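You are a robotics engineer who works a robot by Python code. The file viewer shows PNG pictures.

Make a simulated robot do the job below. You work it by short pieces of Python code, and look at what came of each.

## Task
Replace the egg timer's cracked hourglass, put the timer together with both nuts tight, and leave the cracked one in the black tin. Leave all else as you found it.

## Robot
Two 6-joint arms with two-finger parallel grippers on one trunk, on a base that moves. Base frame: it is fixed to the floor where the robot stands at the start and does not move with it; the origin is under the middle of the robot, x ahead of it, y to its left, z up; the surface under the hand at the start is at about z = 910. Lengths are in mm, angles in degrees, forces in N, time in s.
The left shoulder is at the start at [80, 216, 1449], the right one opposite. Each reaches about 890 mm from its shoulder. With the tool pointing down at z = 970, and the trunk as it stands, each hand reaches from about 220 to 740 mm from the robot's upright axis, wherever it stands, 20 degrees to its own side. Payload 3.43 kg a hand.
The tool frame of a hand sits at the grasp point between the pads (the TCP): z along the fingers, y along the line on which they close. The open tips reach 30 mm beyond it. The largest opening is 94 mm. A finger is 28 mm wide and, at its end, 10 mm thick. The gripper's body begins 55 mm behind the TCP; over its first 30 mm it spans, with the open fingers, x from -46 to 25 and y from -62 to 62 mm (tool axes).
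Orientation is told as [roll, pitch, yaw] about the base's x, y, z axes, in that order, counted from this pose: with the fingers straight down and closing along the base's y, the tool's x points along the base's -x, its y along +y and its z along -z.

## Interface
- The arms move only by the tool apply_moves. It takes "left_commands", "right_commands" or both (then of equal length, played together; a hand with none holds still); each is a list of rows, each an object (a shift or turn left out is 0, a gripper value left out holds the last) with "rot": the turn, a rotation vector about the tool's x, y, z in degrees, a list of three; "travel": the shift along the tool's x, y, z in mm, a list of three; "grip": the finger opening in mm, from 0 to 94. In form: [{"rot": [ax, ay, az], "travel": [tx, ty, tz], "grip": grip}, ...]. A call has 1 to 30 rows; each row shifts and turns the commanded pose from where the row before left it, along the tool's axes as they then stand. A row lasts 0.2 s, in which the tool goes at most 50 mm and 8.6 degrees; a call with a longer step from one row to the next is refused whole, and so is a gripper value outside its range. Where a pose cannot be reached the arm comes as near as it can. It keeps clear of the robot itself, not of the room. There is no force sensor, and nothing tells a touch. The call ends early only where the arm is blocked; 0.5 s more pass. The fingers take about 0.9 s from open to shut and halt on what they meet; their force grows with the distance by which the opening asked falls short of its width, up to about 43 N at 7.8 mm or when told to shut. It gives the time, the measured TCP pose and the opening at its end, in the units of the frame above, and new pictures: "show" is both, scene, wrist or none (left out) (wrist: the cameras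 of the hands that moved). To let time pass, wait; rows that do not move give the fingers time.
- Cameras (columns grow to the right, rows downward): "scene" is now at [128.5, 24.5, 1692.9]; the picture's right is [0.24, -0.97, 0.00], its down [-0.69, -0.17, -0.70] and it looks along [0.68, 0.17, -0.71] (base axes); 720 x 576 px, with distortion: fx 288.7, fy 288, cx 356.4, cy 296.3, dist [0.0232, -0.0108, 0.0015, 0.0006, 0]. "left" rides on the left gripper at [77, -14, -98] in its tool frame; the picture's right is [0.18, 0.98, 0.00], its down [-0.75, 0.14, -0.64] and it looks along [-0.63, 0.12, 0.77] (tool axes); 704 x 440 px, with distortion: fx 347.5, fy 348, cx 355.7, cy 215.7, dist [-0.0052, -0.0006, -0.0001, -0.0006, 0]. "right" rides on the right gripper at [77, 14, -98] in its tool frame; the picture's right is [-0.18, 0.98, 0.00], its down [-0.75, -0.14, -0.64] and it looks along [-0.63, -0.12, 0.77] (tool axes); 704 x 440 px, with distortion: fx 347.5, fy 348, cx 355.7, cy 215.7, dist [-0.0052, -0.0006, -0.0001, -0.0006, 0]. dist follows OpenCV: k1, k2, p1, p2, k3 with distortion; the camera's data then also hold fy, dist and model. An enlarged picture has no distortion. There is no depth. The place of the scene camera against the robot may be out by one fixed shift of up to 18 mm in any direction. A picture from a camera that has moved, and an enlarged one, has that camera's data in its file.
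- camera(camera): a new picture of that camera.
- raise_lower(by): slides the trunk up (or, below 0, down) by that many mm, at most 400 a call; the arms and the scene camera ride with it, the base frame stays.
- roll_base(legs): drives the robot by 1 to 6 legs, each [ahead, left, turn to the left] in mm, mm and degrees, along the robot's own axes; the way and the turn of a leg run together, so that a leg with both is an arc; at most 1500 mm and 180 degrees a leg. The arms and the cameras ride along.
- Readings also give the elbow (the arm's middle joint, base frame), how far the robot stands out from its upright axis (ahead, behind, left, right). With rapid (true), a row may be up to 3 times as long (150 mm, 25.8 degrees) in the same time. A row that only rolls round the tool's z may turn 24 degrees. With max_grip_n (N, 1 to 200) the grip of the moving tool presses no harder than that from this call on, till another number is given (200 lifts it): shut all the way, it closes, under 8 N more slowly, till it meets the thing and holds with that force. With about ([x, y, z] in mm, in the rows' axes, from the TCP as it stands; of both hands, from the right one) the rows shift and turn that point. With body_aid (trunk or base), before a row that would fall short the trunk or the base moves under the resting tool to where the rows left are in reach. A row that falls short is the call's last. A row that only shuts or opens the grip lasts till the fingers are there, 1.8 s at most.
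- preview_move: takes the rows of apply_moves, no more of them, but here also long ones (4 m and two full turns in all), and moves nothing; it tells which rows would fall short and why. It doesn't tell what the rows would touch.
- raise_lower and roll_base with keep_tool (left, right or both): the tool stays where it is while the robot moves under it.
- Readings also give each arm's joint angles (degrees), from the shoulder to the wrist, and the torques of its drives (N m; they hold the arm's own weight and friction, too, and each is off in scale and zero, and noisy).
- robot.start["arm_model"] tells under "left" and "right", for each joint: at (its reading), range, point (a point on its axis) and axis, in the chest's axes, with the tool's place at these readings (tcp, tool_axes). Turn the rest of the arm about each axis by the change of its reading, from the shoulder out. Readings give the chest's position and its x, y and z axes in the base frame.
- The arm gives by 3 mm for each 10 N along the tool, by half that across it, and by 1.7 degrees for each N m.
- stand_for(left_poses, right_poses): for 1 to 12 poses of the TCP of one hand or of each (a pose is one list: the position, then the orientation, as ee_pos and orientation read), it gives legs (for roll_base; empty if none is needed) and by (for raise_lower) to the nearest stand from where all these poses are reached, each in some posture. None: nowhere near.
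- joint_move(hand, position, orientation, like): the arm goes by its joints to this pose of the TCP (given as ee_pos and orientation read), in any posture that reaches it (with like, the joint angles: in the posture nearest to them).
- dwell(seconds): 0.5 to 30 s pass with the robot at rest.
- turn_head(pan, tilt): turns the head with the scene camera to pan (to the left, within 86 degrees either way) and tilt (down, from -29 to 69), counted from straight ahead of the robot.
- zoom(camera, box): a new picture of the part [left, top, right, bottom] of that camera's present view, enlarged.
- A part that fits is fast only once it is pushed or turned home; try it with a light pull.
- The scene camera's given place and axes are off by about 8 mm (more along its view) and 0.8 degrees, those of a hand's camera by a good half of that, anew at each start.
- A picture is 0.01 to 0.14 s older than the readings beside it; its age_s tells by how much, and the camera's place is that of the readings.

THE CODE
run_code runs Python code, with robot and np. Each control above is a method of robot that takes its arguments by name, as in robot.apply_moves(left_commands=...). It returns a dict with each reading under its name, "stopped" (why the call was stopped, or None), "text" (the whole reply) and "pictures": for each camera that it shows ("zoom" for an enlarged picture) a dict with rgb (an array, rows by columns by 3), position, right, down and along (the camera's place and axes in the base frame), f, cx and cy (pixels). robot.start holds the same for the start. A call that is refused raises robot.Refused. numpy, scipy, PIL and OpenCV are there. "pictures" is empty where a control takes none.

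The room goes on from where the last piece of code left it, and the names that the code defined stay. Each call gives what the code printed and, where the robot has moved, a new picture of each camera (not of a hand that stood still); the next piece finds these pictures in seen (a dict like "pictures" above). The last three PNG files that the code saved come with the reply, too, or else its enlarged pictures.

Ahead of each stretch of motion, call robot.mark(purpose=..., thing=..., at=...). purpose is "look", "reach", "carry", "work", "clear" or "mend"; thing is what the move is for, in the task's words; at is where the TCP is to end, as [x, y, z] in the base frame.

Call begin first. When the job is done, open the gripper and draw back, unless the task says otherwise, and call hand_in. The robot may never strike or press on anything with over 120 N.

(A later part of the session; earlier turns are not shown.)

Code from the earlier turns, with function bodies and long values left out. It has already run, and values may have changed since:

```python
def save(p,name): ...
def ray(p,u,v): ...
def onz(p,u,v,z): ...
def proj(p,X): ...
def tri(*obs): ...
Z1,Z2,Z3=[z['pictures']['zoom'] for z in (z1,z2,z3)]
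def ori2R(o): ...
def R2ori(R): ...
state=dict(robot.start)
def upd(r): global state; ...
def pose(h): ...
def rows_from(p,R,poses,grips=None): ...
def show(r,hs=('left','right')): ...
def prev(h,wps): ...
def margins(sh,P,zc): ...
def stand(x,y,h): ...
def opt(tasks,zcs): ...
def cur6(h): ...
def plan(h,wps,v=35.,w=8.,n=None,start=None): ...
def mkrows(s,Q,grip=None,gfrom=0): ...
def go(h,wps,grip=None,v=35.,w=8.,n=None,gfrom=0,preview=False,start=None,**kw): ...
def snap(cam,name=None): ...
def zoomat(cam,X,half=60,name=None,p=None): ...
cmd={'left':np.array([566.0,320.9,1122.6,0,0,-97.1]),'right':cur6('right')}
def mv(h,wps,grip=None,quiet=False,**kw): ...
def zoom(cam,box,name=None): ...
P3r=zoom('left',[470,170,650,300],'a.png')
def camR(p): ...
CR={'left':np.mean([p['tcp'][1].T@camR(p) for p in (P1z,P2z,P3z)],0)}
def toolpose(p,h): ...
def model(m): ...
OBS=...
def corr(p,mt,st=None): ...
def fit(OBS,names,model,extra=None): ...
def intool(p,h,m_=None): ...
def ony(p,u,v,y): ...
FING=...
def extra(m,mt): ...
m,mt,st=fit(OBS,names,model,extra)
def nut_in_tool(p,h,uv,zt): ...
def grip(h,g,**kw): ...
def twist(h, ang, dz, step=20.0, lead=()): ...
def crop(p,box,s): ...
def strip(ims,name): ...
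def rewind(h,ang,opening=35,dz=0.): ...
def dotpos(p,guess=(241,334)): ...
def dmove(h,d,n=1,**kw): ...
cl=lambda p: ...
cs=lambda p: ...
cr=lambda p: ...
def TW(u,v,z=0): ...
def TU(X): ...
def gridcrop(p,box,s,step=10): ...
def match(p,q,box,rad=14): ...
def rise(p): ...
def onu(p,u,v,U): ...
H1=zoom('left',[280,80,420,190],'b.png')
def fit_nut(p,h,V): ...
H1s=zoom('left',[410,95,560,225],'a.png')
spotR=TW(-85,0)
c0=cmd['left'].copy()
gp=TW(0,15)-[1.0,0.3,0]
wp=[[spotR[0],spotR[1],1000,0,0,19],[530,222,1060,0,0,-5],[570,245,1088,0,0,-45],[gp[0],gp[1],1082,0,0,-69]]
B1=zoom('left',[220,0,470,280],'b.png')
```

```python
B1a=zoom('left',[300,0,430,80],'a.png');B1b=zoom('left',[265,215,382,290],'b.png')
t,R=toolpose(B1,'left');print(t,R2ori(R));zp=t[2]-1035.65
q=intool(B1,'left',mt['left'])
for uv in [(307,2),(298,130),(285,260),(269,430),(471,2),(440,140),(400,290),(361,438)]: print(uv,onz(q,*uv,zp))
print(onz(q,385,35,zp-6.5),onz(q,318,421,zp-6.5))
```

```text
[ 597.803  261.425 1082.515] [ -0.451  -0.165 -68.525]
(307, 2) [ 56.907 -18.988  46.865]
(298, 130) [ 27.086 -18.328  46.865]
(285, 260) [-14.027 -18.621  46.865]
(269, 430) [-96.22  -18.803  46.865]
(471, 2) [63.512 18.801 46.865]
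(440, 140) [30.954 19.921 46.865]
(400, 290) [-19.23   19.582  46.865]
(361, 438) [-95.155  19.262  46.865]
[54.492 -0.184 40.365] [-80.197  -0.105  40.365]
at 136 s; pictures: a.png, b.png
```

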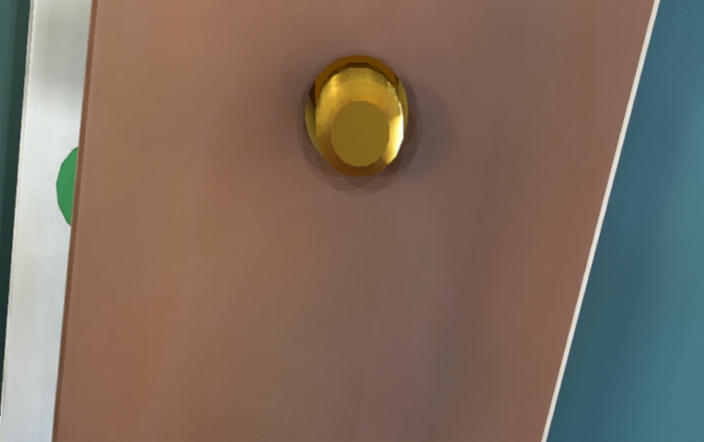

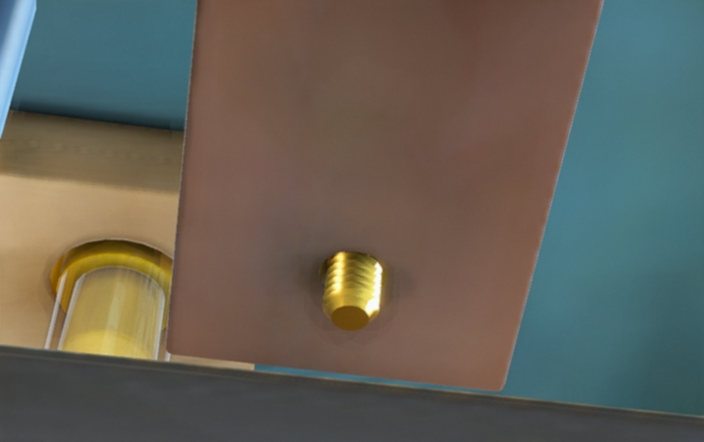

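```python
Rc=ori2R(cmd['left'][3:]);c0=cmd['left'].copy()
d=Rc@np.array([0,0.25,0])+[0,0,-36]
mv('left',[[*(c0[:3]+d),0,0,-69]],n=4)
grip('left',0,max_grip_n=25)
plate_cmd=cmd['left'].copy();print(plate_cmd)
B2a=zoom('left',[300,0,430,90],'a.png');B2f=snap('left');SB2=zoom('scene',[345,325,440,401])
robot.mark(purpose='carry',thing='top bar of the egg timer',at=[545,400,1085])
dmove('left',[0,0,9],n=4)
B3a=zoom('left',[300,0,430,90],'b.png');SB3=zoom('scene',[345,325,440,401],'c.png')
```

```text
t 137.3 stopped None
left [595.9, 261.8, 1046.5] [-0.6, -0.2, -68.5] grip 57.8 
  q [-17.4, 37.1, 0.0, 61.9, 0.1, -99.6, -87.5] 
  tq [0.33, 14.81, -0.27, 6.84, 0.02, -0.13, 0.02]
chest [124.5, -141.9, 1505.1]
  meas-cmd [-1.429 -0.112  0.5   -0.6   -0.2    0.5  ]
t 138.6 stopped None
left [596.1, 261.7, 1046.7] [-0.1, 0.1, -68.6] grip 37.4 
  q [-17.5, 37.0, 0.0, 62.3, -0.1, -99.5, -87.4] 
  tq [0.14, 15.03, -0.48, 7.12, 0.06, -0.07, -0.01]
chest [124.6, -141.9, 1505.0]
[ 597.329  261.912 1046.       0.       0.     -69.   ]
t 139.8 stopped None
left [598.3, 263.5, 1056.2] [-0.1, 0.1, -68.6] grip 37.4 
  q [-17.5, 37.2, 0.0, 63.3, -0.1, -100.8, -87.5] 
  tq [1.07, 14.56, 0.12, 7.09, 0.01, -0.08, -0.01]
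chest [124.6, -141.9, 1505.1]
  meas-cmd [ 0.971  1.588  1.2   -0.1    0.1    0.4  ]
at 140 s; pictures: scene, left, a.png, b.png, c.png
```

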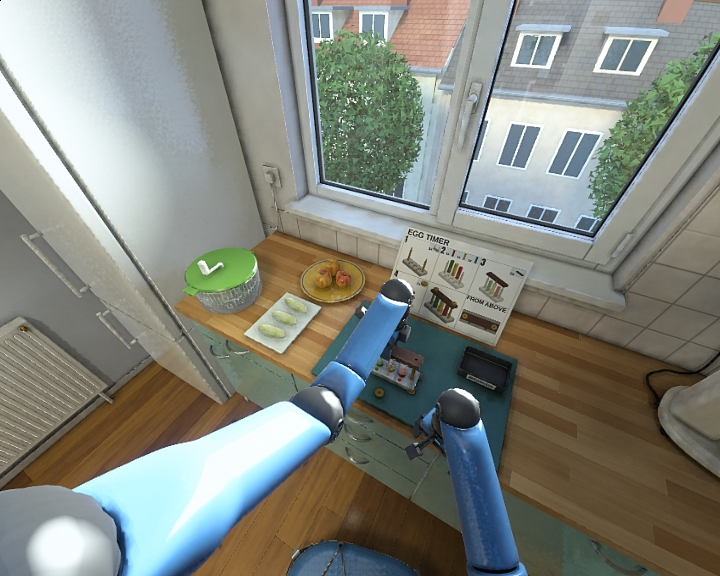

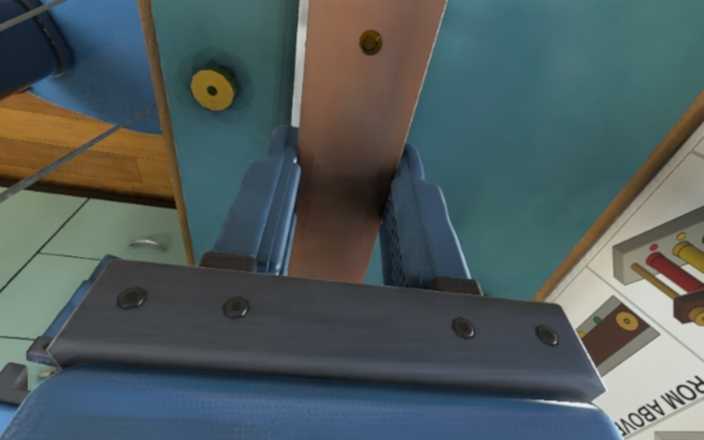

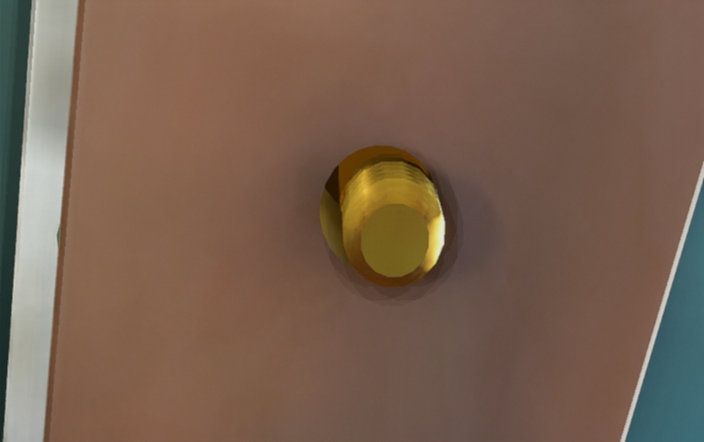

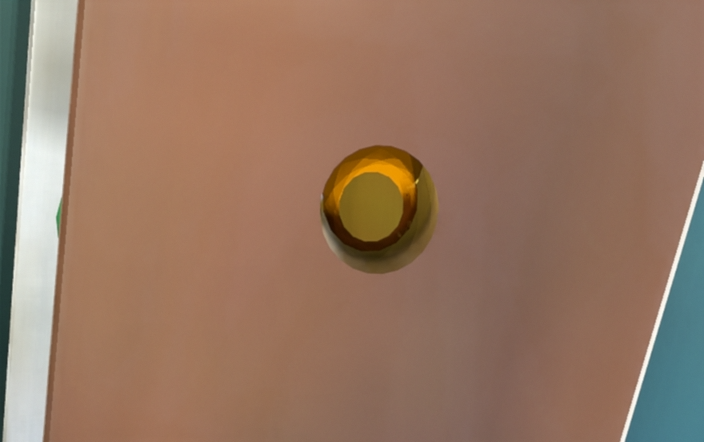

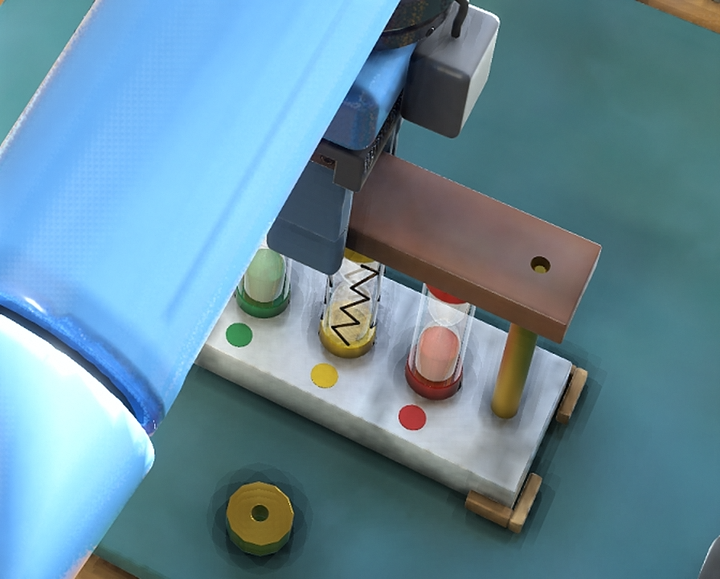

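```python
dmove('left',[0,0,14],n=5)
B4a=zoom('left',[300,0,430,90],'a.png');B4f=snap('left');SB4=zoom('scene',[345,325,440,401],'b.png');plate_up=cmd['left'].copy()
pk=TW(-35,175);c0=cmd['left'].copy()
mv('left',[[c0[0]-4,c0[1]+7,1086,0,0,-69],[pk[0],pk[1],1088,0,0,-69]])
SB5=zoom('scene',[350,325,440,397],'c.png')
```

```text
t 141.2 stopped None
left [598.3, 262.6, 1067.6] [-0.1, 0.1, -68.6] grip 37.4 
  q [-17.4, 37.5, 0.0, 65.2, -0.1, -103.0, -87.5] 
  tq [-0.26, 14.73, -0.2, 7.29, 0.09, -0.09, 0.0]
chest [124.6, -141.8, 1505.1]
  meas-cmd [ 0.971  0.688 -1.4   -0.1    0.1    0.4  ]
t 142.8 stopped None
left [507.7, 398.9, 1087.3] [-0.1, 0.1, -68.6] grip 37.4 
  q [-0.9, 34.9, 0.0, 73.5, -0.1, -108.5, -104.1] 
  tq [-0.16, 14.55, -0.05, 7.28, -0.04, -0.01, 0.04]
chest [124.4, -141.5, 1505.1]
  meas-cmd [-0.371 -0.046 -0.7   -0.1    0.1    0.4  ]
at 143 s; pictures: scene, left, a.png, b.png, c.png
```

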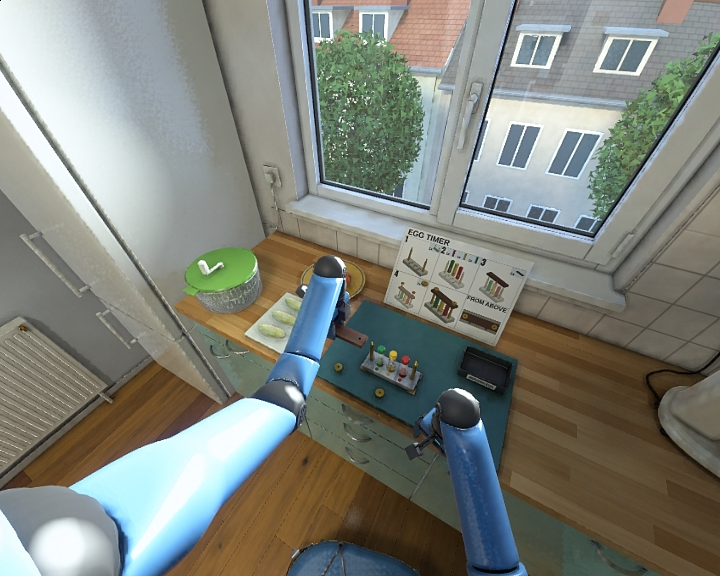

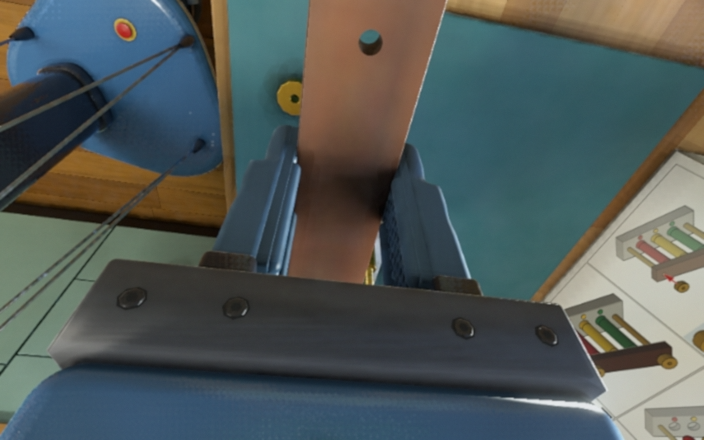

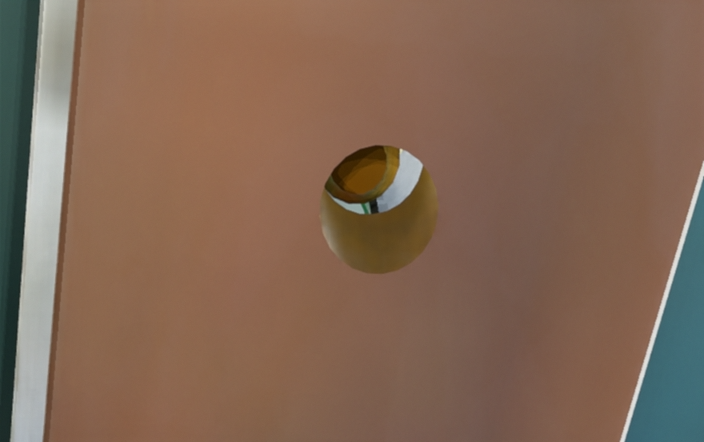

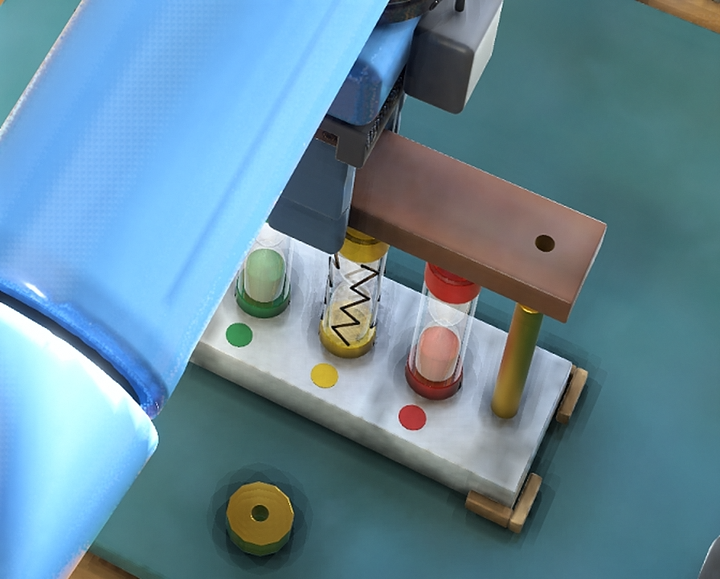

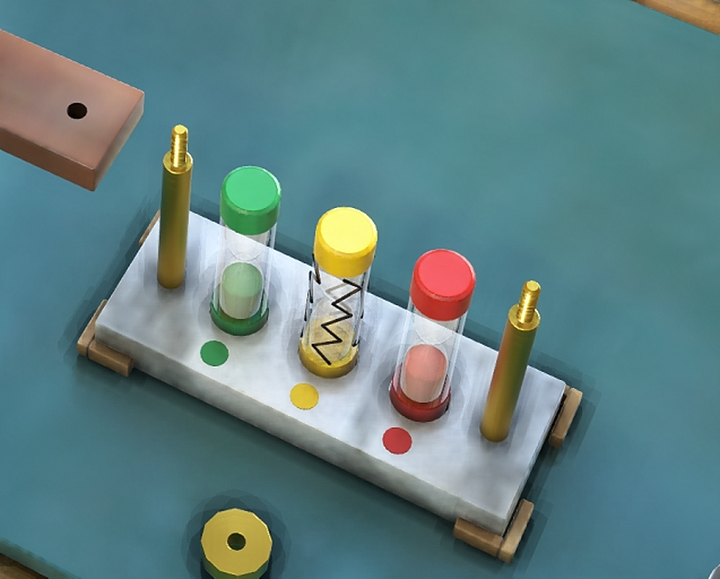

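```python
q=cs(SB5)
for z in (1018,1021,1024): print(z,[TU(onz(q,*uv,z)) for uv in [(252,189),(346,231),(444,273)]])
for z in (1040,1043): print('tips',z,[TU(onz(q,*uv,z)) for uv in [(180,130),(531,286)]])
print('shoulders',[TU(onz(q,*uv,1022.5)) for uv in [(178,162),(524,316)]])
print('dots',[TU(onz(q,*uv,941.9)) for uv in [(214.5,353),(304.5,396),(397,440)]])
print('spare',tri((cl(H1s),407,375),(cl(P3r),490,364),(cs(Z3),289,268.5)))
TN=zoom('scene',[445,335,525,400],'a.png')
RF=zoom('right',[200,100,520,280],'b.png')
Rnow=snap('right')
```

```text
1018 [array([   4.214,   39.511, 1018.   ]), array([   4.194,    1.387, 1018.   ]), array([   4.873,  -36.871, 1018.   ])]
1021 [array([   2.255,   38.782, 1021.   ]), array([   2.235,    0.817, 1021.   ]), array([   2.911,  -37.282, 1021.   ])]
1024 [array([   0.296,   38.053, 1024.   ]), array([   0.277,    0.246, 1024.   ]), array([   0.95 ,  -37.694, 1024.   ])]
tips 1040 [array([   0.578,   68.628, 1040.   ]), array([   0.232,  -68.46 , 1040.   ])]
tips 1043 [array([  -1.427,   67.752, 1043.   ]), array([  -1.772,  -68.749, 1043.   ])]
shoulders [array([  -1.161,   67.836, 1022.5  ]), array([  -0.873,  -68.96 , 1022.5  ])]
dots [array([-22.079,  38.027, 941.9  ]), array([-22.147,  -0.328, 941.9  ]), array([-22.14 , -38.569, 941.9  ])]
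spare (array([ 637.528,   62.391, 1016.886]), [1.76, 1.02, 2.4])
at 143 s; pictures: a.png, b.png
```

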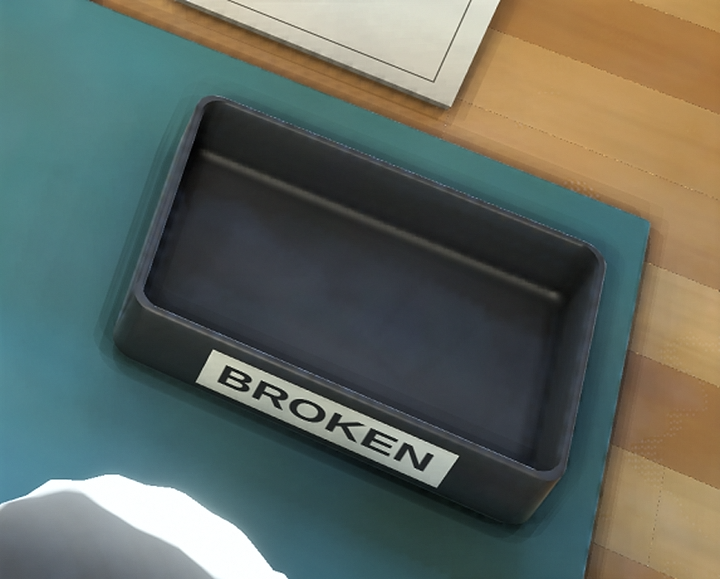

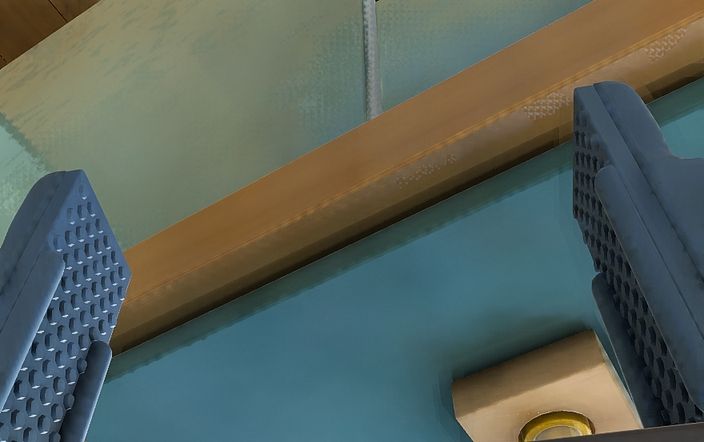

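```python
q=cs(TN)
print('bottom',[TU(onz(q,*uv,923.5)) for uv in [(114,352),(527,527)]])
for z in (950,955,960): print(z,[TU(onz(q,*uv,z)) for uv in [(131,300),(562,486),(609,250),(203,92)]])
for z in (924,926,928): print('floor',z,[TU(onz(q,*uv,z)) for uv in [(201,152),(561,296)]])
print(tri((q,203,92),(cs(Z3),218,72)),tri((q,609,250),(cs(Z3),409,54)))
hg=TW(0,0)
wpR=[[535,100,1042,0,0,40],[572,200,1080,0,0,82]]
tinc=TW(205,-240);print(tinc)
mv('right',wpR+[[hg[0],hg[1],1075,0,0,111],[hg[0],hg[1],1036,0,0,111],[hg[0],hg[1],1075,0,0,111]],preview=True)
for P in (TW(205,-240),TW(195,-240),TW(215,-240)): print(P,margins((317,-269),(P[0],P[1],1027),1505))
```

```text
bottom [array([  92.46 , -185.732,  923.5  ]), array([  94.485, -324.29 ,  923.5  ])]
950 [array([  97.046, -183.879,  950.   ]), array([  96.656, -325.802,  950.   ]), array([ 198.04 , -325.903,  950.   ]), array([ 196.569, -184.141,  950.   ])]
955 [array([  93.475, -183.576,  955.   ]), array([  93.087, -324.601,  955.   ]), array([ 193.83 , -324.702,  955.   ]), array([ 192.369, -183.836,  955.   ])]
960 [array([  89.904, -183.273,  960.   ]), array([  89.519, -323.4  ,  960.   ]), array([ 189.62, -323.5 ,  960.  ]), array([ 188.168, -183.531,  960.   ])]
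floor 924 [array([ 190.736, -191.809,  924.   ]), array([ 191.604, -319.947,  924.   ])]
floor 926 [array([ 189.124, -191.672,  926.   ]), array([ 189.989, -319.496,  926.   ])]
floor 928 [array([ 187.511, -191.535,  928.   ]), array([ 188.374, -319.045,  928.   ])]
(array([835.176, 141.908, 972.868]), [0.88, 0.88]) (array([872.176,  11.358, 987.182]), [0.73, 0.73])
[880.876  97.547   0.   ]
17 every row is in reach
[880.876  97.547   0.   ] (np.float64(-41.83839071495311), 0, np.float64(672.5417231931956))
[871.54   93.962   0.   ] (np.float64(-32.788333100362024), 0, np.float64(662.7642978229859))
[890.211 101.131   0.   ] (np.float64(-50.913072684484405), 0, np.float64(682.3255999906132))
at 143 s; pictures: scene
```

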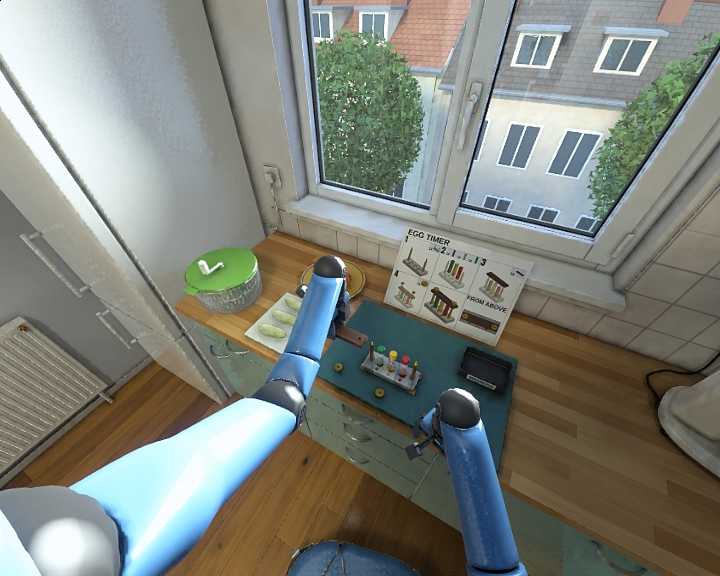

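```python
robot.mark(purpose='reach',thing='cracked hourglass',at=[float(hg[0]),float(hg[1]),1036])
mv('right',wpR,grip=50,w=8.3)
Q1=snap('right');Q1z=zoom('right',[230,40,560,290],'a.png')
mv('right',[[hg[0],hg[1],1076,0,0,111]])
Q2=snap('right');Q2z=zoom('right',[240,40,470,260],'b.png')
```

```text
t 145.3 stopped None
right [572.1, 199.0, 1078.3] [-0.1, 0.2, 82.2] grip 50.2 
  q [-25.1, 31.8, 0.0, 77.2, -0.2, -109.2, -20.8] 
  tq [-1.03, 11.16, 0.81, 8.06, -0.18, 0.19, -0.1]
chest [124.6, -141.5, 1505.1]
  meas-cmd [ 0.1 -1.  -1.7 -0.1  0.2  0.2]
t 146.6 stopped None
right [603.7, 249.3, 1074.5] [0.1, 0.4, 110.7] grip 50.2 
  q [-24.7, 42.8, 0.0, 56.8, -0.3, -99.9, -49.7] 
  tq [-1.21, 14.11, 0.77, 8.3, -0.19, 0.0, -0.04]
chest [124.7, -141.5, 1505.1]
  meas-cmd [ 0.228  1.181 -1.5    0.1    0.4   -0.3  ]
at 147 s; pictures: scene, right, a.png, b.png
```

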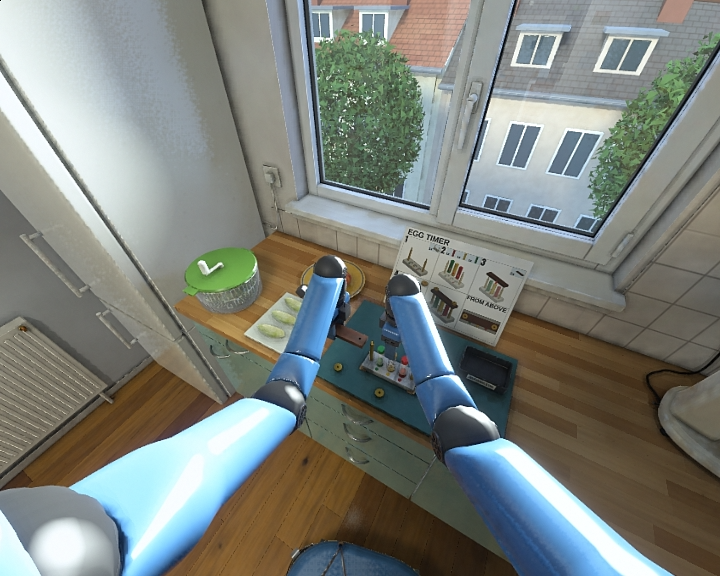

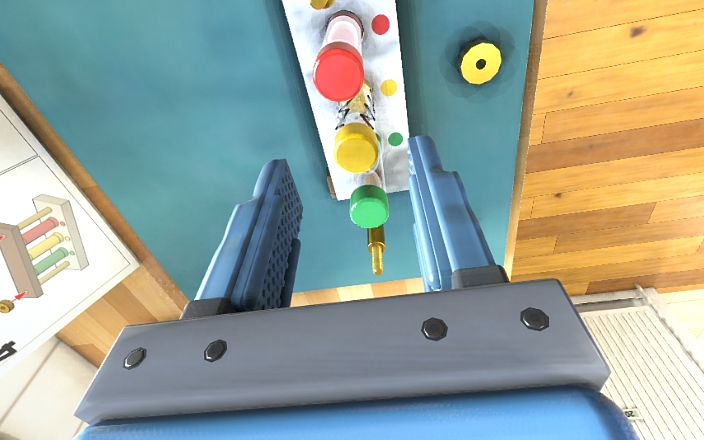

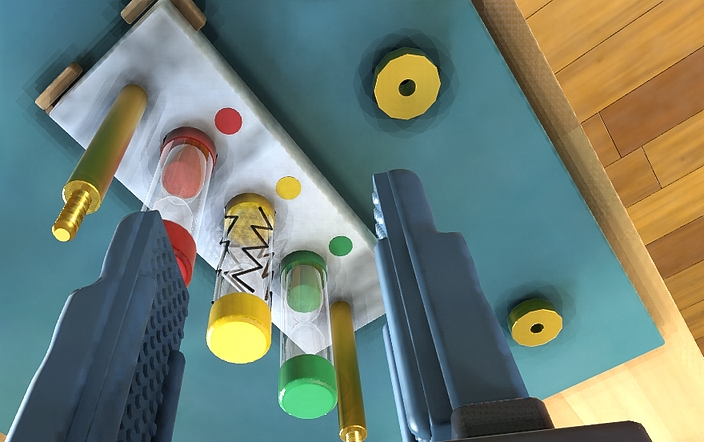

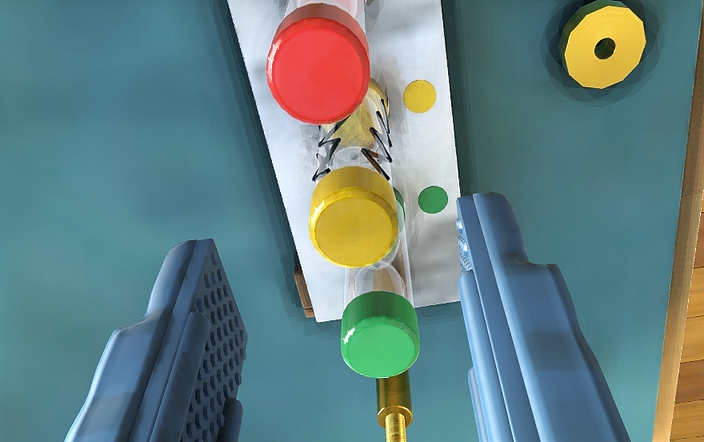

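```python
Q2f=zoom('right',[255,120,435,235],'a.png');Q2t=zoom('right',[290,0,440,110],'b.png');Q2p=zoom('right',[310,170,430,290],'c.png')
t,R=toolpose(Q2z,'right');print(t,R2ori(R),Q2z['tcp'][0],Q2z['tcp'][1].T@camR(Q2z),CR['right'])
```

```text
[ 602.396  248.417 1074.497] [  0.109   0.356 110.793] [ 603.7  249.3 1074.5] [[-0.183 -0.754 -0.631]
 [ 0.983 -0.141 -0.117]
 [-0.    -0.642  0.767]] [[-0.185 -0.754 -0.63 ]
 [ 0.983 -0.142 -0.118]
 [-0.    -0.641  0.767]]
at 147 s; pictures: a.png, b.png, c.png
```

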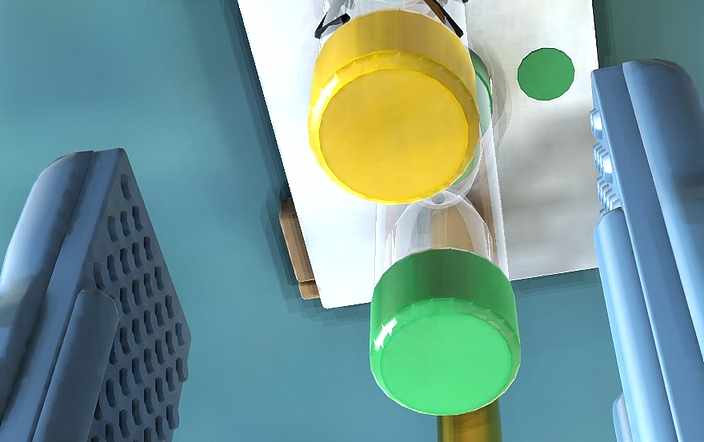

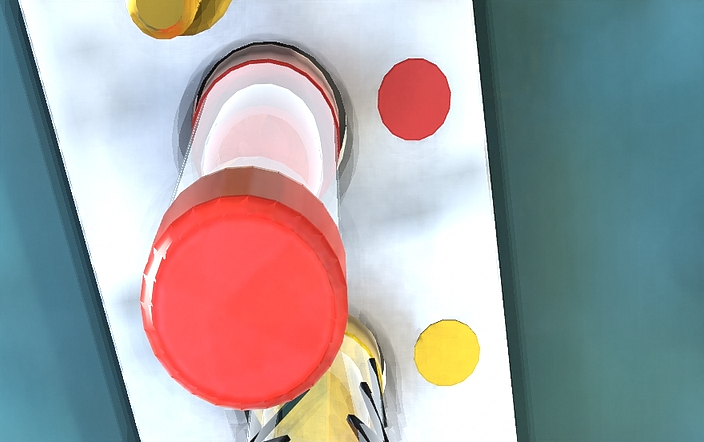

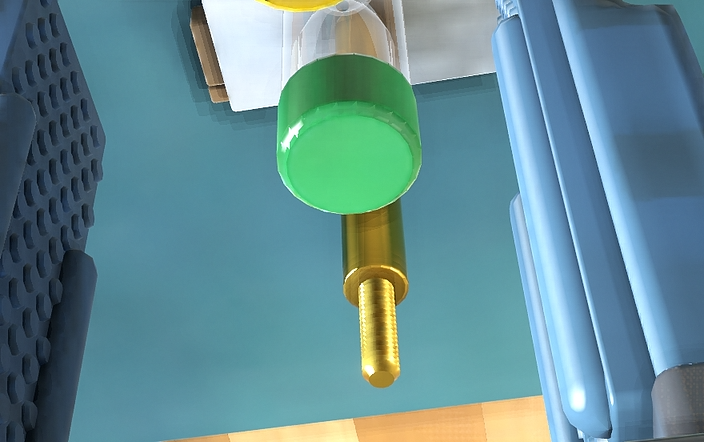

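```python
names2=dict(m);names2.update(zt=1041.,zs=1022.5,zh=1024.,gu=0,gv=38,yu=0,yv=0,ru=0,rv=-38,du0=0.,dv0=0.,nRx=524,nRy=217,nLx=485,nLy=363,zm=935)
def model2(m):
    D=model(m)
    c,s=np.cos(np.radians(m['yaw'])),np.sin(np.radians(m['yaw']))
    W=lambda u,v,z:np.array([m['cx']+c*(u+m['du0'])-s*(v+m['dv0']),m['cy']+s*(u+m['du0'])+c*(v+m['dv0']),z])
    D.update(g2=W(m['du'],m['dv'],m['zb']),y2=W(m['du'],0,m['zb']),r2=W(m['du'],-m['dv'],m['zb']),
      tL=W(0,m['hp'],m['zt']),tR=W(0,-m['hp'],m['zt']),sL=W(0,m['hp'],m['zs']),sR=W(0,-m['hp'],m['zs']),
      cg=W(m['gu'],m['gv'],m['zh']),cy_=W(m['yu'],m['yv'],m['zh']),cr=W(m['ru'],m['rv'],m['zh']),
      mR=np.array([m['nRx'],m['nRy'],m['zm']]),mL=np.array([m['nLx'],m['nLy'],m['zm']]))
    return D
OBS2=OBS+[
(SB5,'scene','s2',dict(g2=(214.5,353),y2=(304.5,396),r2=(397,440),tL=(180,130),tR=(531,286),sL=(178,162),sR=(524,316),cg=(252,188),cy_=(346,230),cr=(444,272),mR=(236,541))),
(Q1z,'right','r1',dict(r2=(228,121),y2=(288,188),g2=(341,246),tR=(62,234),cy_=(238,341),cg=(307,399),mR=(407,88),mL=(537,328))),
(Q2f,'right','r2',dict(g2=(545.5,74),cy_=(393,133),cg=(446,362))),
(Q2t,'right','r2',dict(r2=(414,99),y2=(447,352.5),cr=(242,306))),
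(Q2p,'right','r2',dict(tL=(381,380),sL=(376,286))),
(Q2z,'right','r2',dict(mR=(605,48))),
(B1a,'left','l5',dict(tL=(360,134))),(B1b,'left','l5',dict(tR=(350,318))),(B1,'left','l5',dict(mR=(164,121))),
(H1s,'left','l6',dict(sp=(407,375))),(H1,'left','l6',dict(nR=(303,265))),
]
FING+=[(Q2f,'right',50.2,[((124,149),1,-1),((191,337),-1,-1),((592,70),1,1)],1.5),(RF,'right',94.2,[((83,170),1,-1),((131,275),-1,-1),((575,88),1,1)],1.2)]
m2,mt2,st2=fit(OBS2,names2,model2,extra);D2=model2(m2);print(np.array(extra(m2,mt2)))
for k in('cy_','cg','cr','tL','tR','sp','mR','mL'): print(k,D2[k])
```

```text
l0 {'g': (0.0, 0.4), 'y': (0.1, -0.6)}
l1 {'g': (0.6, 0.5), 'y': (0.0, 0.2), 'r': (-0.5, -0.1)}
l2 {'nL': (0.2, 0.0), 'ptFL': (0.2, 6.8), 'ptBL': (1.0, 0.3), 'pbFL': (-2.9, -0.6), 'pbBL': (0.3, 1.2), 'y': (-0.1, -1.0), 'r': (-0.7, -0.9)}
l2 {'g': (0.9, -0.5), 'y': (0.1, -0.0), 'r': (-0.0, -0.6)}
l3 {'nL': (0.4, 2.7), 'ptFL': (0.1, -2.4), 'ptBL': (-1.2, -2.1), 'pbFL': (0.5, 0.6)}
l3 {'bFL': (-0.2, 2.8), 'pbBL': (-1.4, -0.8)}
l4 {'nL': (-0.1, -0.3), 'ptFL': (0.2, -0.0)}
l4 {'nR': (-1.8, -1.2), 'ptBR': (0.3, -0.3), 'sp': (1.0, 0.1)}
l4 {'bFL': (0.2, 4.1), 'bBR': (0.8, 0.4), 'ptBL': (-0.9, 1.4), 'pbBL': (0.5, -1.1)}
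s0 {'nL': (0.5, -0.8), 'nR': (0.2, 1.0), 'g': (0.6, 0.4), 'y': (-0.5, 0.4), 'r': (0.8, 0.5), 'bFL': (-1.3, 0.6), 'bFR': (-0.2, -1.5), 'bBR': (-0.4, -0.7), 'bBL': (0.6, 0.2), 'ptFL': (-0.2, -0.0), 'ptFR': (-0.4, -2.2), 'ptBR': (-0.6, 0.4), 'pbFL': (0.5, 0.3), 'pbFR': (0.2, -0.7)}
s0 {'sp': (-0.1, 2.0)}
s1 {'nL': (0.1, -0.3), 'nR': (0.5, -0.9), 'g': (-0.0, -0.1), 'y': (0.1, -0.1), 'r': (-0.2, -0.4), 'bFL': (1.1, -9.8), 'bFR': (3.0, 3.4), 'bBR': (-1.0, 0.4), 'ptFL': (0.5, 0.2), 'ptFR': (-0.6, 1.3), 'ptBR': (-0.4, -0.3), 'pbFL': (-0.2, 0.8), 'pbFR': (-1.1, -0.9)}
r0 {'bFR': (-0.9, 1.2), 'bBR': (1.1, -0.9)}
s2 {'g2': (-0.3, -0.2), 'y2': (-0.3, -0.4), 'r2': (-0.1, -0.2), 'tL': (-0.5, -0.7), 'tR': (0.9, -1.0), 'sL': (-0.5, -0.2), 'sR': (-0.6, 0.6), 'cg': (-0.6, 1.1), 'cy_': (0.9, 0.6), 'cr': (1.3, 1.2), 'mR': (0.2, -0.1)}
r1 {'r2': (-0.3, -0.1), 'y2': (-0.1, -0.4), 'g2': (-0.8, -0.5), 'tR': (-0.7, 0.1), 'cy_': (-0.2, 0.3), 'cg': (0.5, 1.0), 'mR': (-0.2, -0.7), 'mL': (0.0, -0.0)}
r2 {'g2': (0.3, -0.0), 'cy_': (0.1, 0.3), 'cg': (-0.4, -0.4)}
r2 {'r2': (-0.3, 0.2), 'y2': (-0.4, -0.2), 'cr': (-0.0, 0.4)}
r2 {'tL': (0.4, -1.5), 'sL': (0.1, 0.2)}
r2 {'mR': (0.2, 0.6)}
l5 {'tL': (0.5, -0.2)}
l5 {'tR': (-1.6, 0.2)}
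l5 {'mR': (0.3, -0.0)}
l6 {'sp': (-0.4, -0.0)}
l6 {'nR': (0.5, 0.4)}
{'cx': (602.98, 0.4), 'cy': (249.19, 0.46), 'yaw': (21.07, 0.13), 'hp': (67.93, 0.25), 'zn': (1049.5, 0.63), 'zp': (1036.04, 0.63), 'tp': (13.04, 0.4), 'pl': (84.53, 0.29), 'pw': (18.66, 0.11), 'zb': (943.11, 0.85), 'bl': (84.73, 0.36), 'bw': (31.67, 0.28), 'du': (-21.65, 0.25), 'dv': (37.97, 0.17), 'sx': (636.62, 0.7), 'sy': (64.23, 1.18), 'sz': (1016.77, 1.03), 'xw': (13.89, 0.14), 'fd': (1.09, 0.16), 'zt': (1042.08, 0.66), 'zs': (1021.72, 0.72), 'zh': (1025.83, 0.88), 'gu': (-0.39, 0.3), 'gv': (37.69, 0.55), 'yu': (0.07, 0.31), 'yv': (-0.05, 0.43), 'ru': (0.57, 0.36), 'rv': (-37.8, 0.39), 'du0': (-2.49, 0.66), 'dv0': (-0.62, 0.62), 'nRx': (523.68, 0.7), 'nRy': (216.35, 0.57), 'nLx': (483.15, 1.21), 'nLy': (361.68, 1.66), 'zm': (935.84, 1.17)}
{'left': array([ 4.509,  0.738, -3.897, -0.003,  0.007,  0.874]), 'right': array([ 3.065, -3.19 , -6.361,  0.459, -0.24 , -0.328]), 'scene': array([ 2.707,  4.952, 14.806, -0.003,  0.192,  0.31 ])}
{'l0': array([-0.262,  0.297, -0.862,  0.113,  0.102, -0.012]), 'l1': array([ 0.119,  0.058,  0.112, -0.006, -0.023,  0.01 ]), 'l2': array([ 0.307, -0.169,  0.441,  0.014, -0.002, -0.027]), 'l3': array([-1.624,  0.565, -0.222,  0.021,  0.058,  0.   ]), 'l4': array([ 0.084,  0.043, -0.271, -0.015, -0.008,  0.087]), 'l5': array([-1.549,  0.117,  0.154, -0.005,  0.022, -0.17 ]), 'l6': array([-0.2  , -0.732,  0.078, -0.022,  0.018,  0.   ]), 'r0': array([ 1.494, -0.339,  0.487,  0.002, -0.116,  0.023]), 'r1': array([ 0.763, -0.368,  0.183, -0.028, -0.049, -0.018]), 'r2': array([ 0.148,  0.346, -0.457,  0.002, -0.029,  0.003]), 's0': array([ 0.037,  0.299, -0.148,  0.028,  0.044,  0.196]), 's1': array([ 0.112,  0.07 ,  0.029,  0.029, -0.049, -0.019]), 's2': array([-0.085,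 -0.104, -0.039, -0.028,  0.042, -0.004])}
[-0.27   0.128  0.216  0.172 -0.68   0.714  0.206 -3.359  0.013 -0.569 -0.499  0.101 -0.013 -1.787 -0.011  0.47   1.742  0.64   0.718  4.329 -0.336
 -1.123  0.781  1.493  0.033  0.388 -0.631 -0.995  0.575 -0.009  0.429  0.02 ]
cy_ [ 600.972  247.692 1025.835]
cg [ 586.967  282.741 1025.835]
cr [ 615.008  212.649 1025.835]
tL [ 576.461  311.099 1042.084]
tR [ 625.306  184.328 1042.084]
sp [ 636.62    64.232 1016.768]
mR [523.679 216.352 935.842]
mL [483.15  361.676 935.842]
at 147 s; pictures: none, as the robot has not moved
```

```python
mt_old=mt;mt=dict(mt);mt['right']=mt2['right']
q=intool(Q2f,'right',mt['right']);P=onz(q,393,133,48.2);print(P)
Rc=ori2R(cmd['right'][3:]);c0=cmd['right'].copy();d=Rc@np.array([P[0],P[1],48.2-9])
mv('right',[[*(c0[:3]+d*[1,1,.35]),0,0,111],[*(c0[:3]+d),0,0,111]],v=12,grip=40)
Q3=zoom('right',[290,140,430,260],'a.png');print('exp',proj(intool(Q3,'right',mt['right']),[0,0,9]))
SQ3=zoom('scene',[365,330,425,390],'b.png')
```

```text
[ 0.175  1.816 48.2  ]
t 148.0 stopped None
right [602.1, 247.6, 1036.1] [0.1, 0.4, 110.7] grip 40.4 
  q [-24.8, 42.6, 0.0, 50.1, -0.3, -93.0, -49.6] 
  tq [-1.12, 12.95, 0.8, 8.4, -0.16, 0.04, -0.1]
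chest [124.6, -141.7, 1505.1]
  meas-cmd [ 0.261  0.295 -0.7    0.1    0.4   -0.3  ]
exp [317.369 238.726]
at 148 s; pictures: scene, right, a.png, b.png
```

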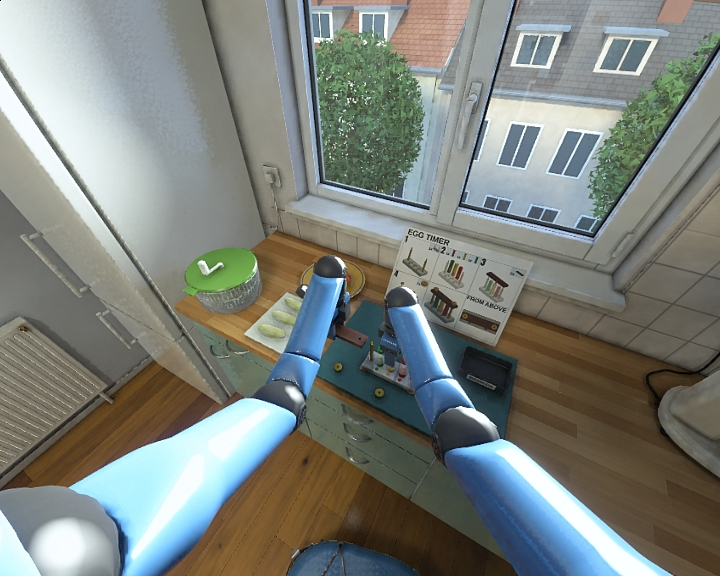

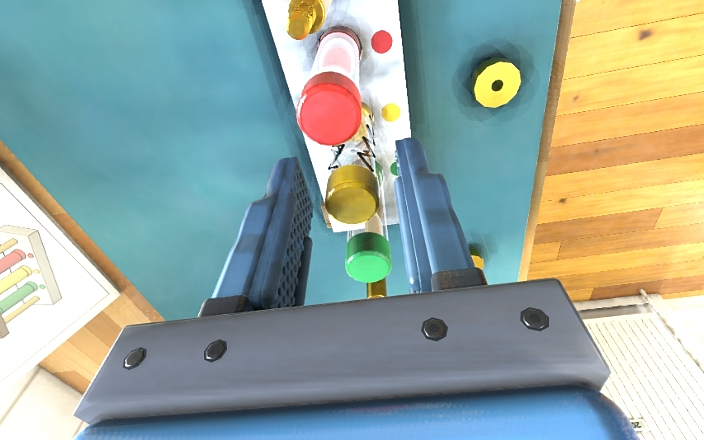

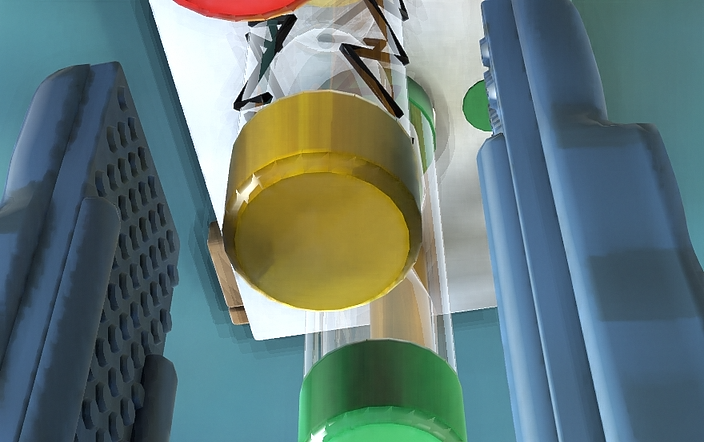

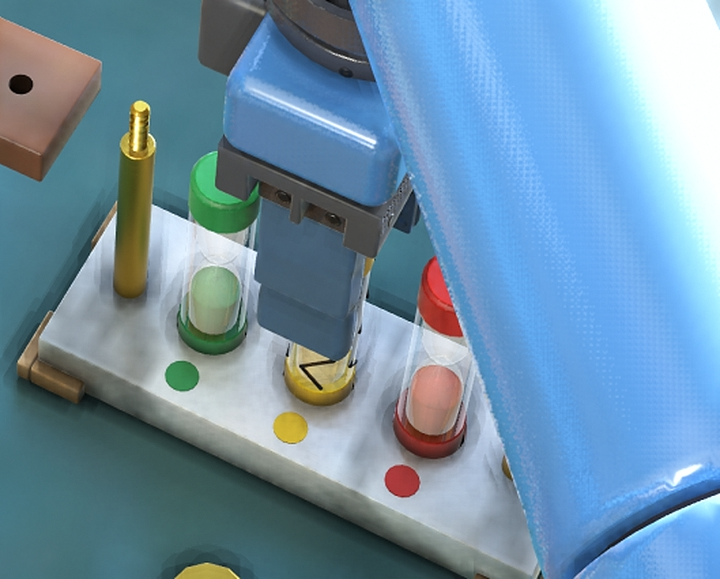

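```python
grip('right',0,max_grip_n=12)
sock_cmd=cmd['right'].copy()
Q4=zoom('right',[290,140,430,260],'a.png');Q4f=snap('right');SQ4=zoom('scene',[365,330,425,390])
robot.mark(purpose='carry',thing='cracked hourglass',at=[828,62,1030])
dmove('right',[0,0,22],n=4)
Q5=zoom('right',[290,60,430,260],'b.png');SQ5=zoom('scene',[365,330,425,390],'c.png')
```

```text
t 149.9 stopped None
right [601.9, 247.7, 1036.1] [-0.2, 0.2, 110.6] grip 21.2 
  q [-24.8, 42.3, 0.0, 50.6, -0.3, -93.0, -49.5] 
  tq [-0.67, 14.02, 0.8, 8.14, -0.13, 0.13, -0.1]
chest [124.7, -141.5, 1505.1]
t 151.0 stopped None
right [601.7, 246.5, 1058.5] [-0.2, 0.1, 110.6] grip 21.2 
  q [-24.8, 41.9, 0.0, 55.3, -0.3, -97.2, -49.5] 
  tq [-1.1, 13.48, 0.72, 7.64, -0.08, 0.14, -0.1]
chest [124.6, -141.7, 1505.1]
  meas-cmd [-0.139 -0.805 -0.3   -0.2    0.1   -0.4  ]
at 151 s; pictures: scene, right, a.png, b.png, c.png
```

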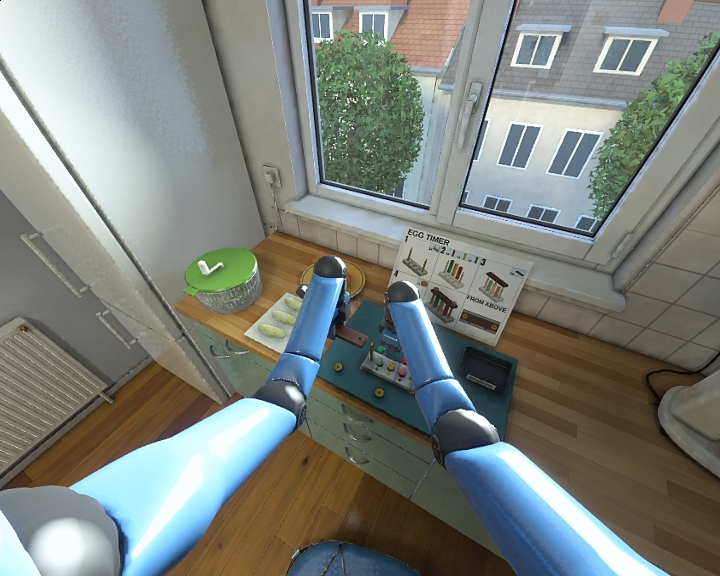

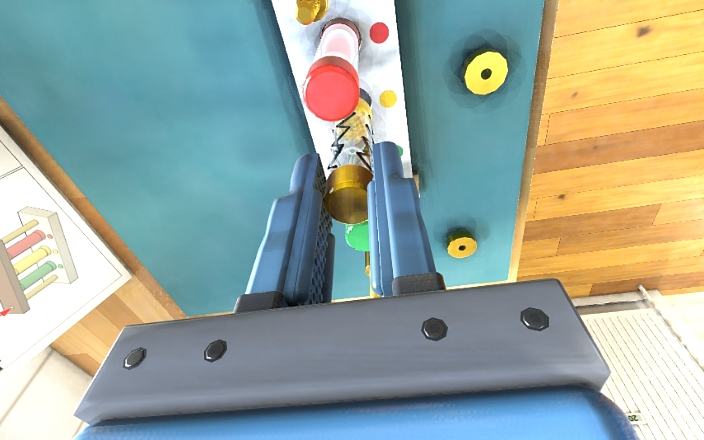

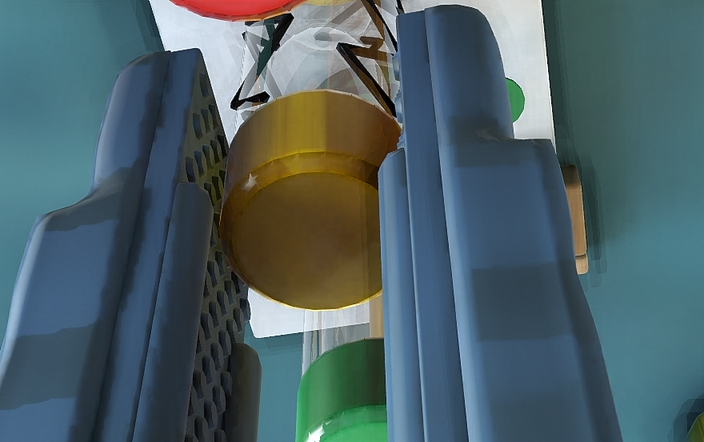

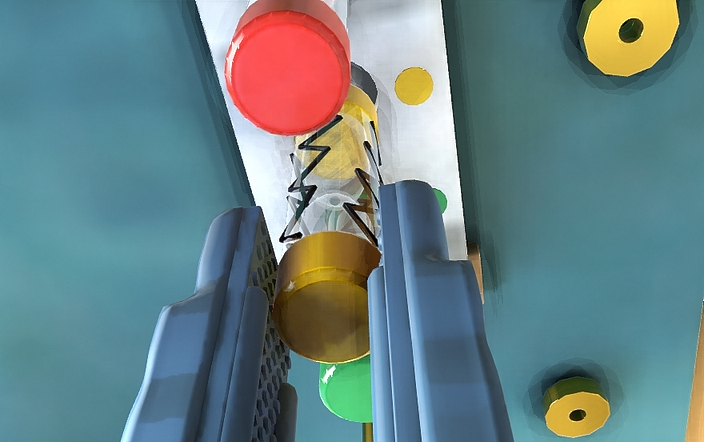

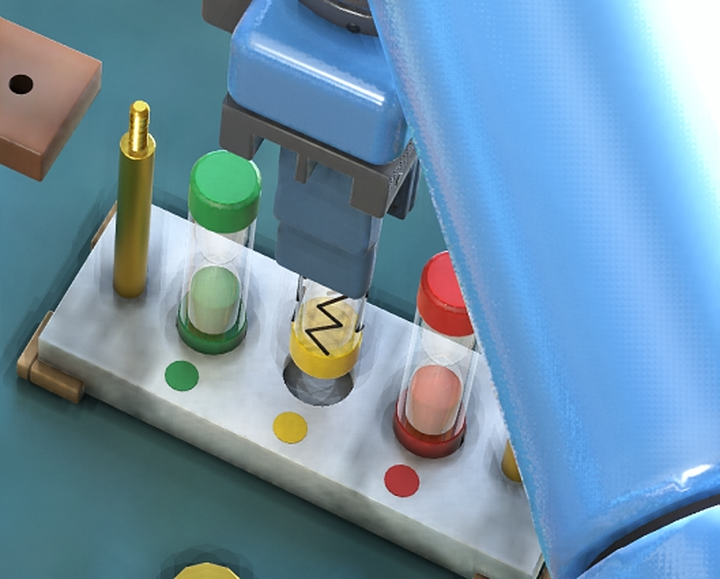

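```python
cs2=lambda p:corr(p,mt2['scene'],st2['s2'])
def circ(p,C,r): 
    a=np.linspace(0,2*np.pi,73);return proj(p,np.array(C)+r*np.c_[np.cos(a),np.sin(a),0*a])
q=cs2(SQ5);C=D2['cy_'].copy()
for z,r_ in [(943.1,12),(943.1,12.5),(955,11),(957,11),(959,11),(935,12)]:
    uv=circ(q,[C[0],C[1],z],r_);print(z,r_,uv.min(0),uv.max(0))
tinc=TW(141,-252)
wp=[[604,248,1082,0,0,111],[*TW(38,-6)[:2],1092,0,0,111],[*TW(70,-80)[:2],1095,0,0,111],[*TW(130,-225)[:2],1090,0,0,111],[tinc[0],tinc[1],1050,0,0,111]]
mv('right',wp+[[tinc[0],tinc[1],1025,0,0,111]],preview=True)
```

```text
943.1 12 [282.625 340.722] [357.91  407.294]
943.1 12.5 [281.059 339.361] [359.481 408.708]
955 11 [288.54  323.627] [358.217 384.89 ]
957 11 [289.013 320.259] [358.803 381.563]
959 11 [289.488 316.881] [359.391 378.224]
935 12 [280.781 354.007] [355.579 420.4  ]
11 every row is in reach
at 151 s; pictures: scene
```

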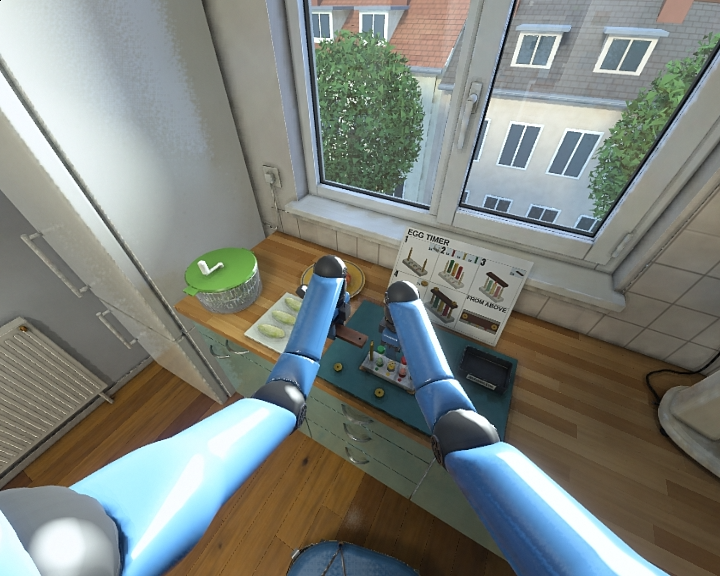

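```python
mv('right',wp[:-1]+[[tinc[0],tinc[1],1058,0,0,111],[tinc[0],tinc[1],1036,0,0,111]],v=28)
Q6=zoom('right',[180,0,560,260],'b.png');SQ6=zoom('scene',[445,325,535,397],'c.png')
```

```text
t 154.3 stopped None
right [827.1, 64.3, 1036.3] [-0.1, 0.1, 110.6] grip 21.2 
  q [3.2, 47.4, 0.0, 41.2, -0.2, -88.6, -77.5] 
  tq [-1.5, 14.04, 0.57, 8.18, -0.25, 0.0, -0.06]
chest [124.9, -141.3, 1505.1]
  meas-cmd [ 1.67   0.896  0.3   -0.1    0.1   -0.4  ]
at 154 s; pictures: scene, right, b.png, c.png
```

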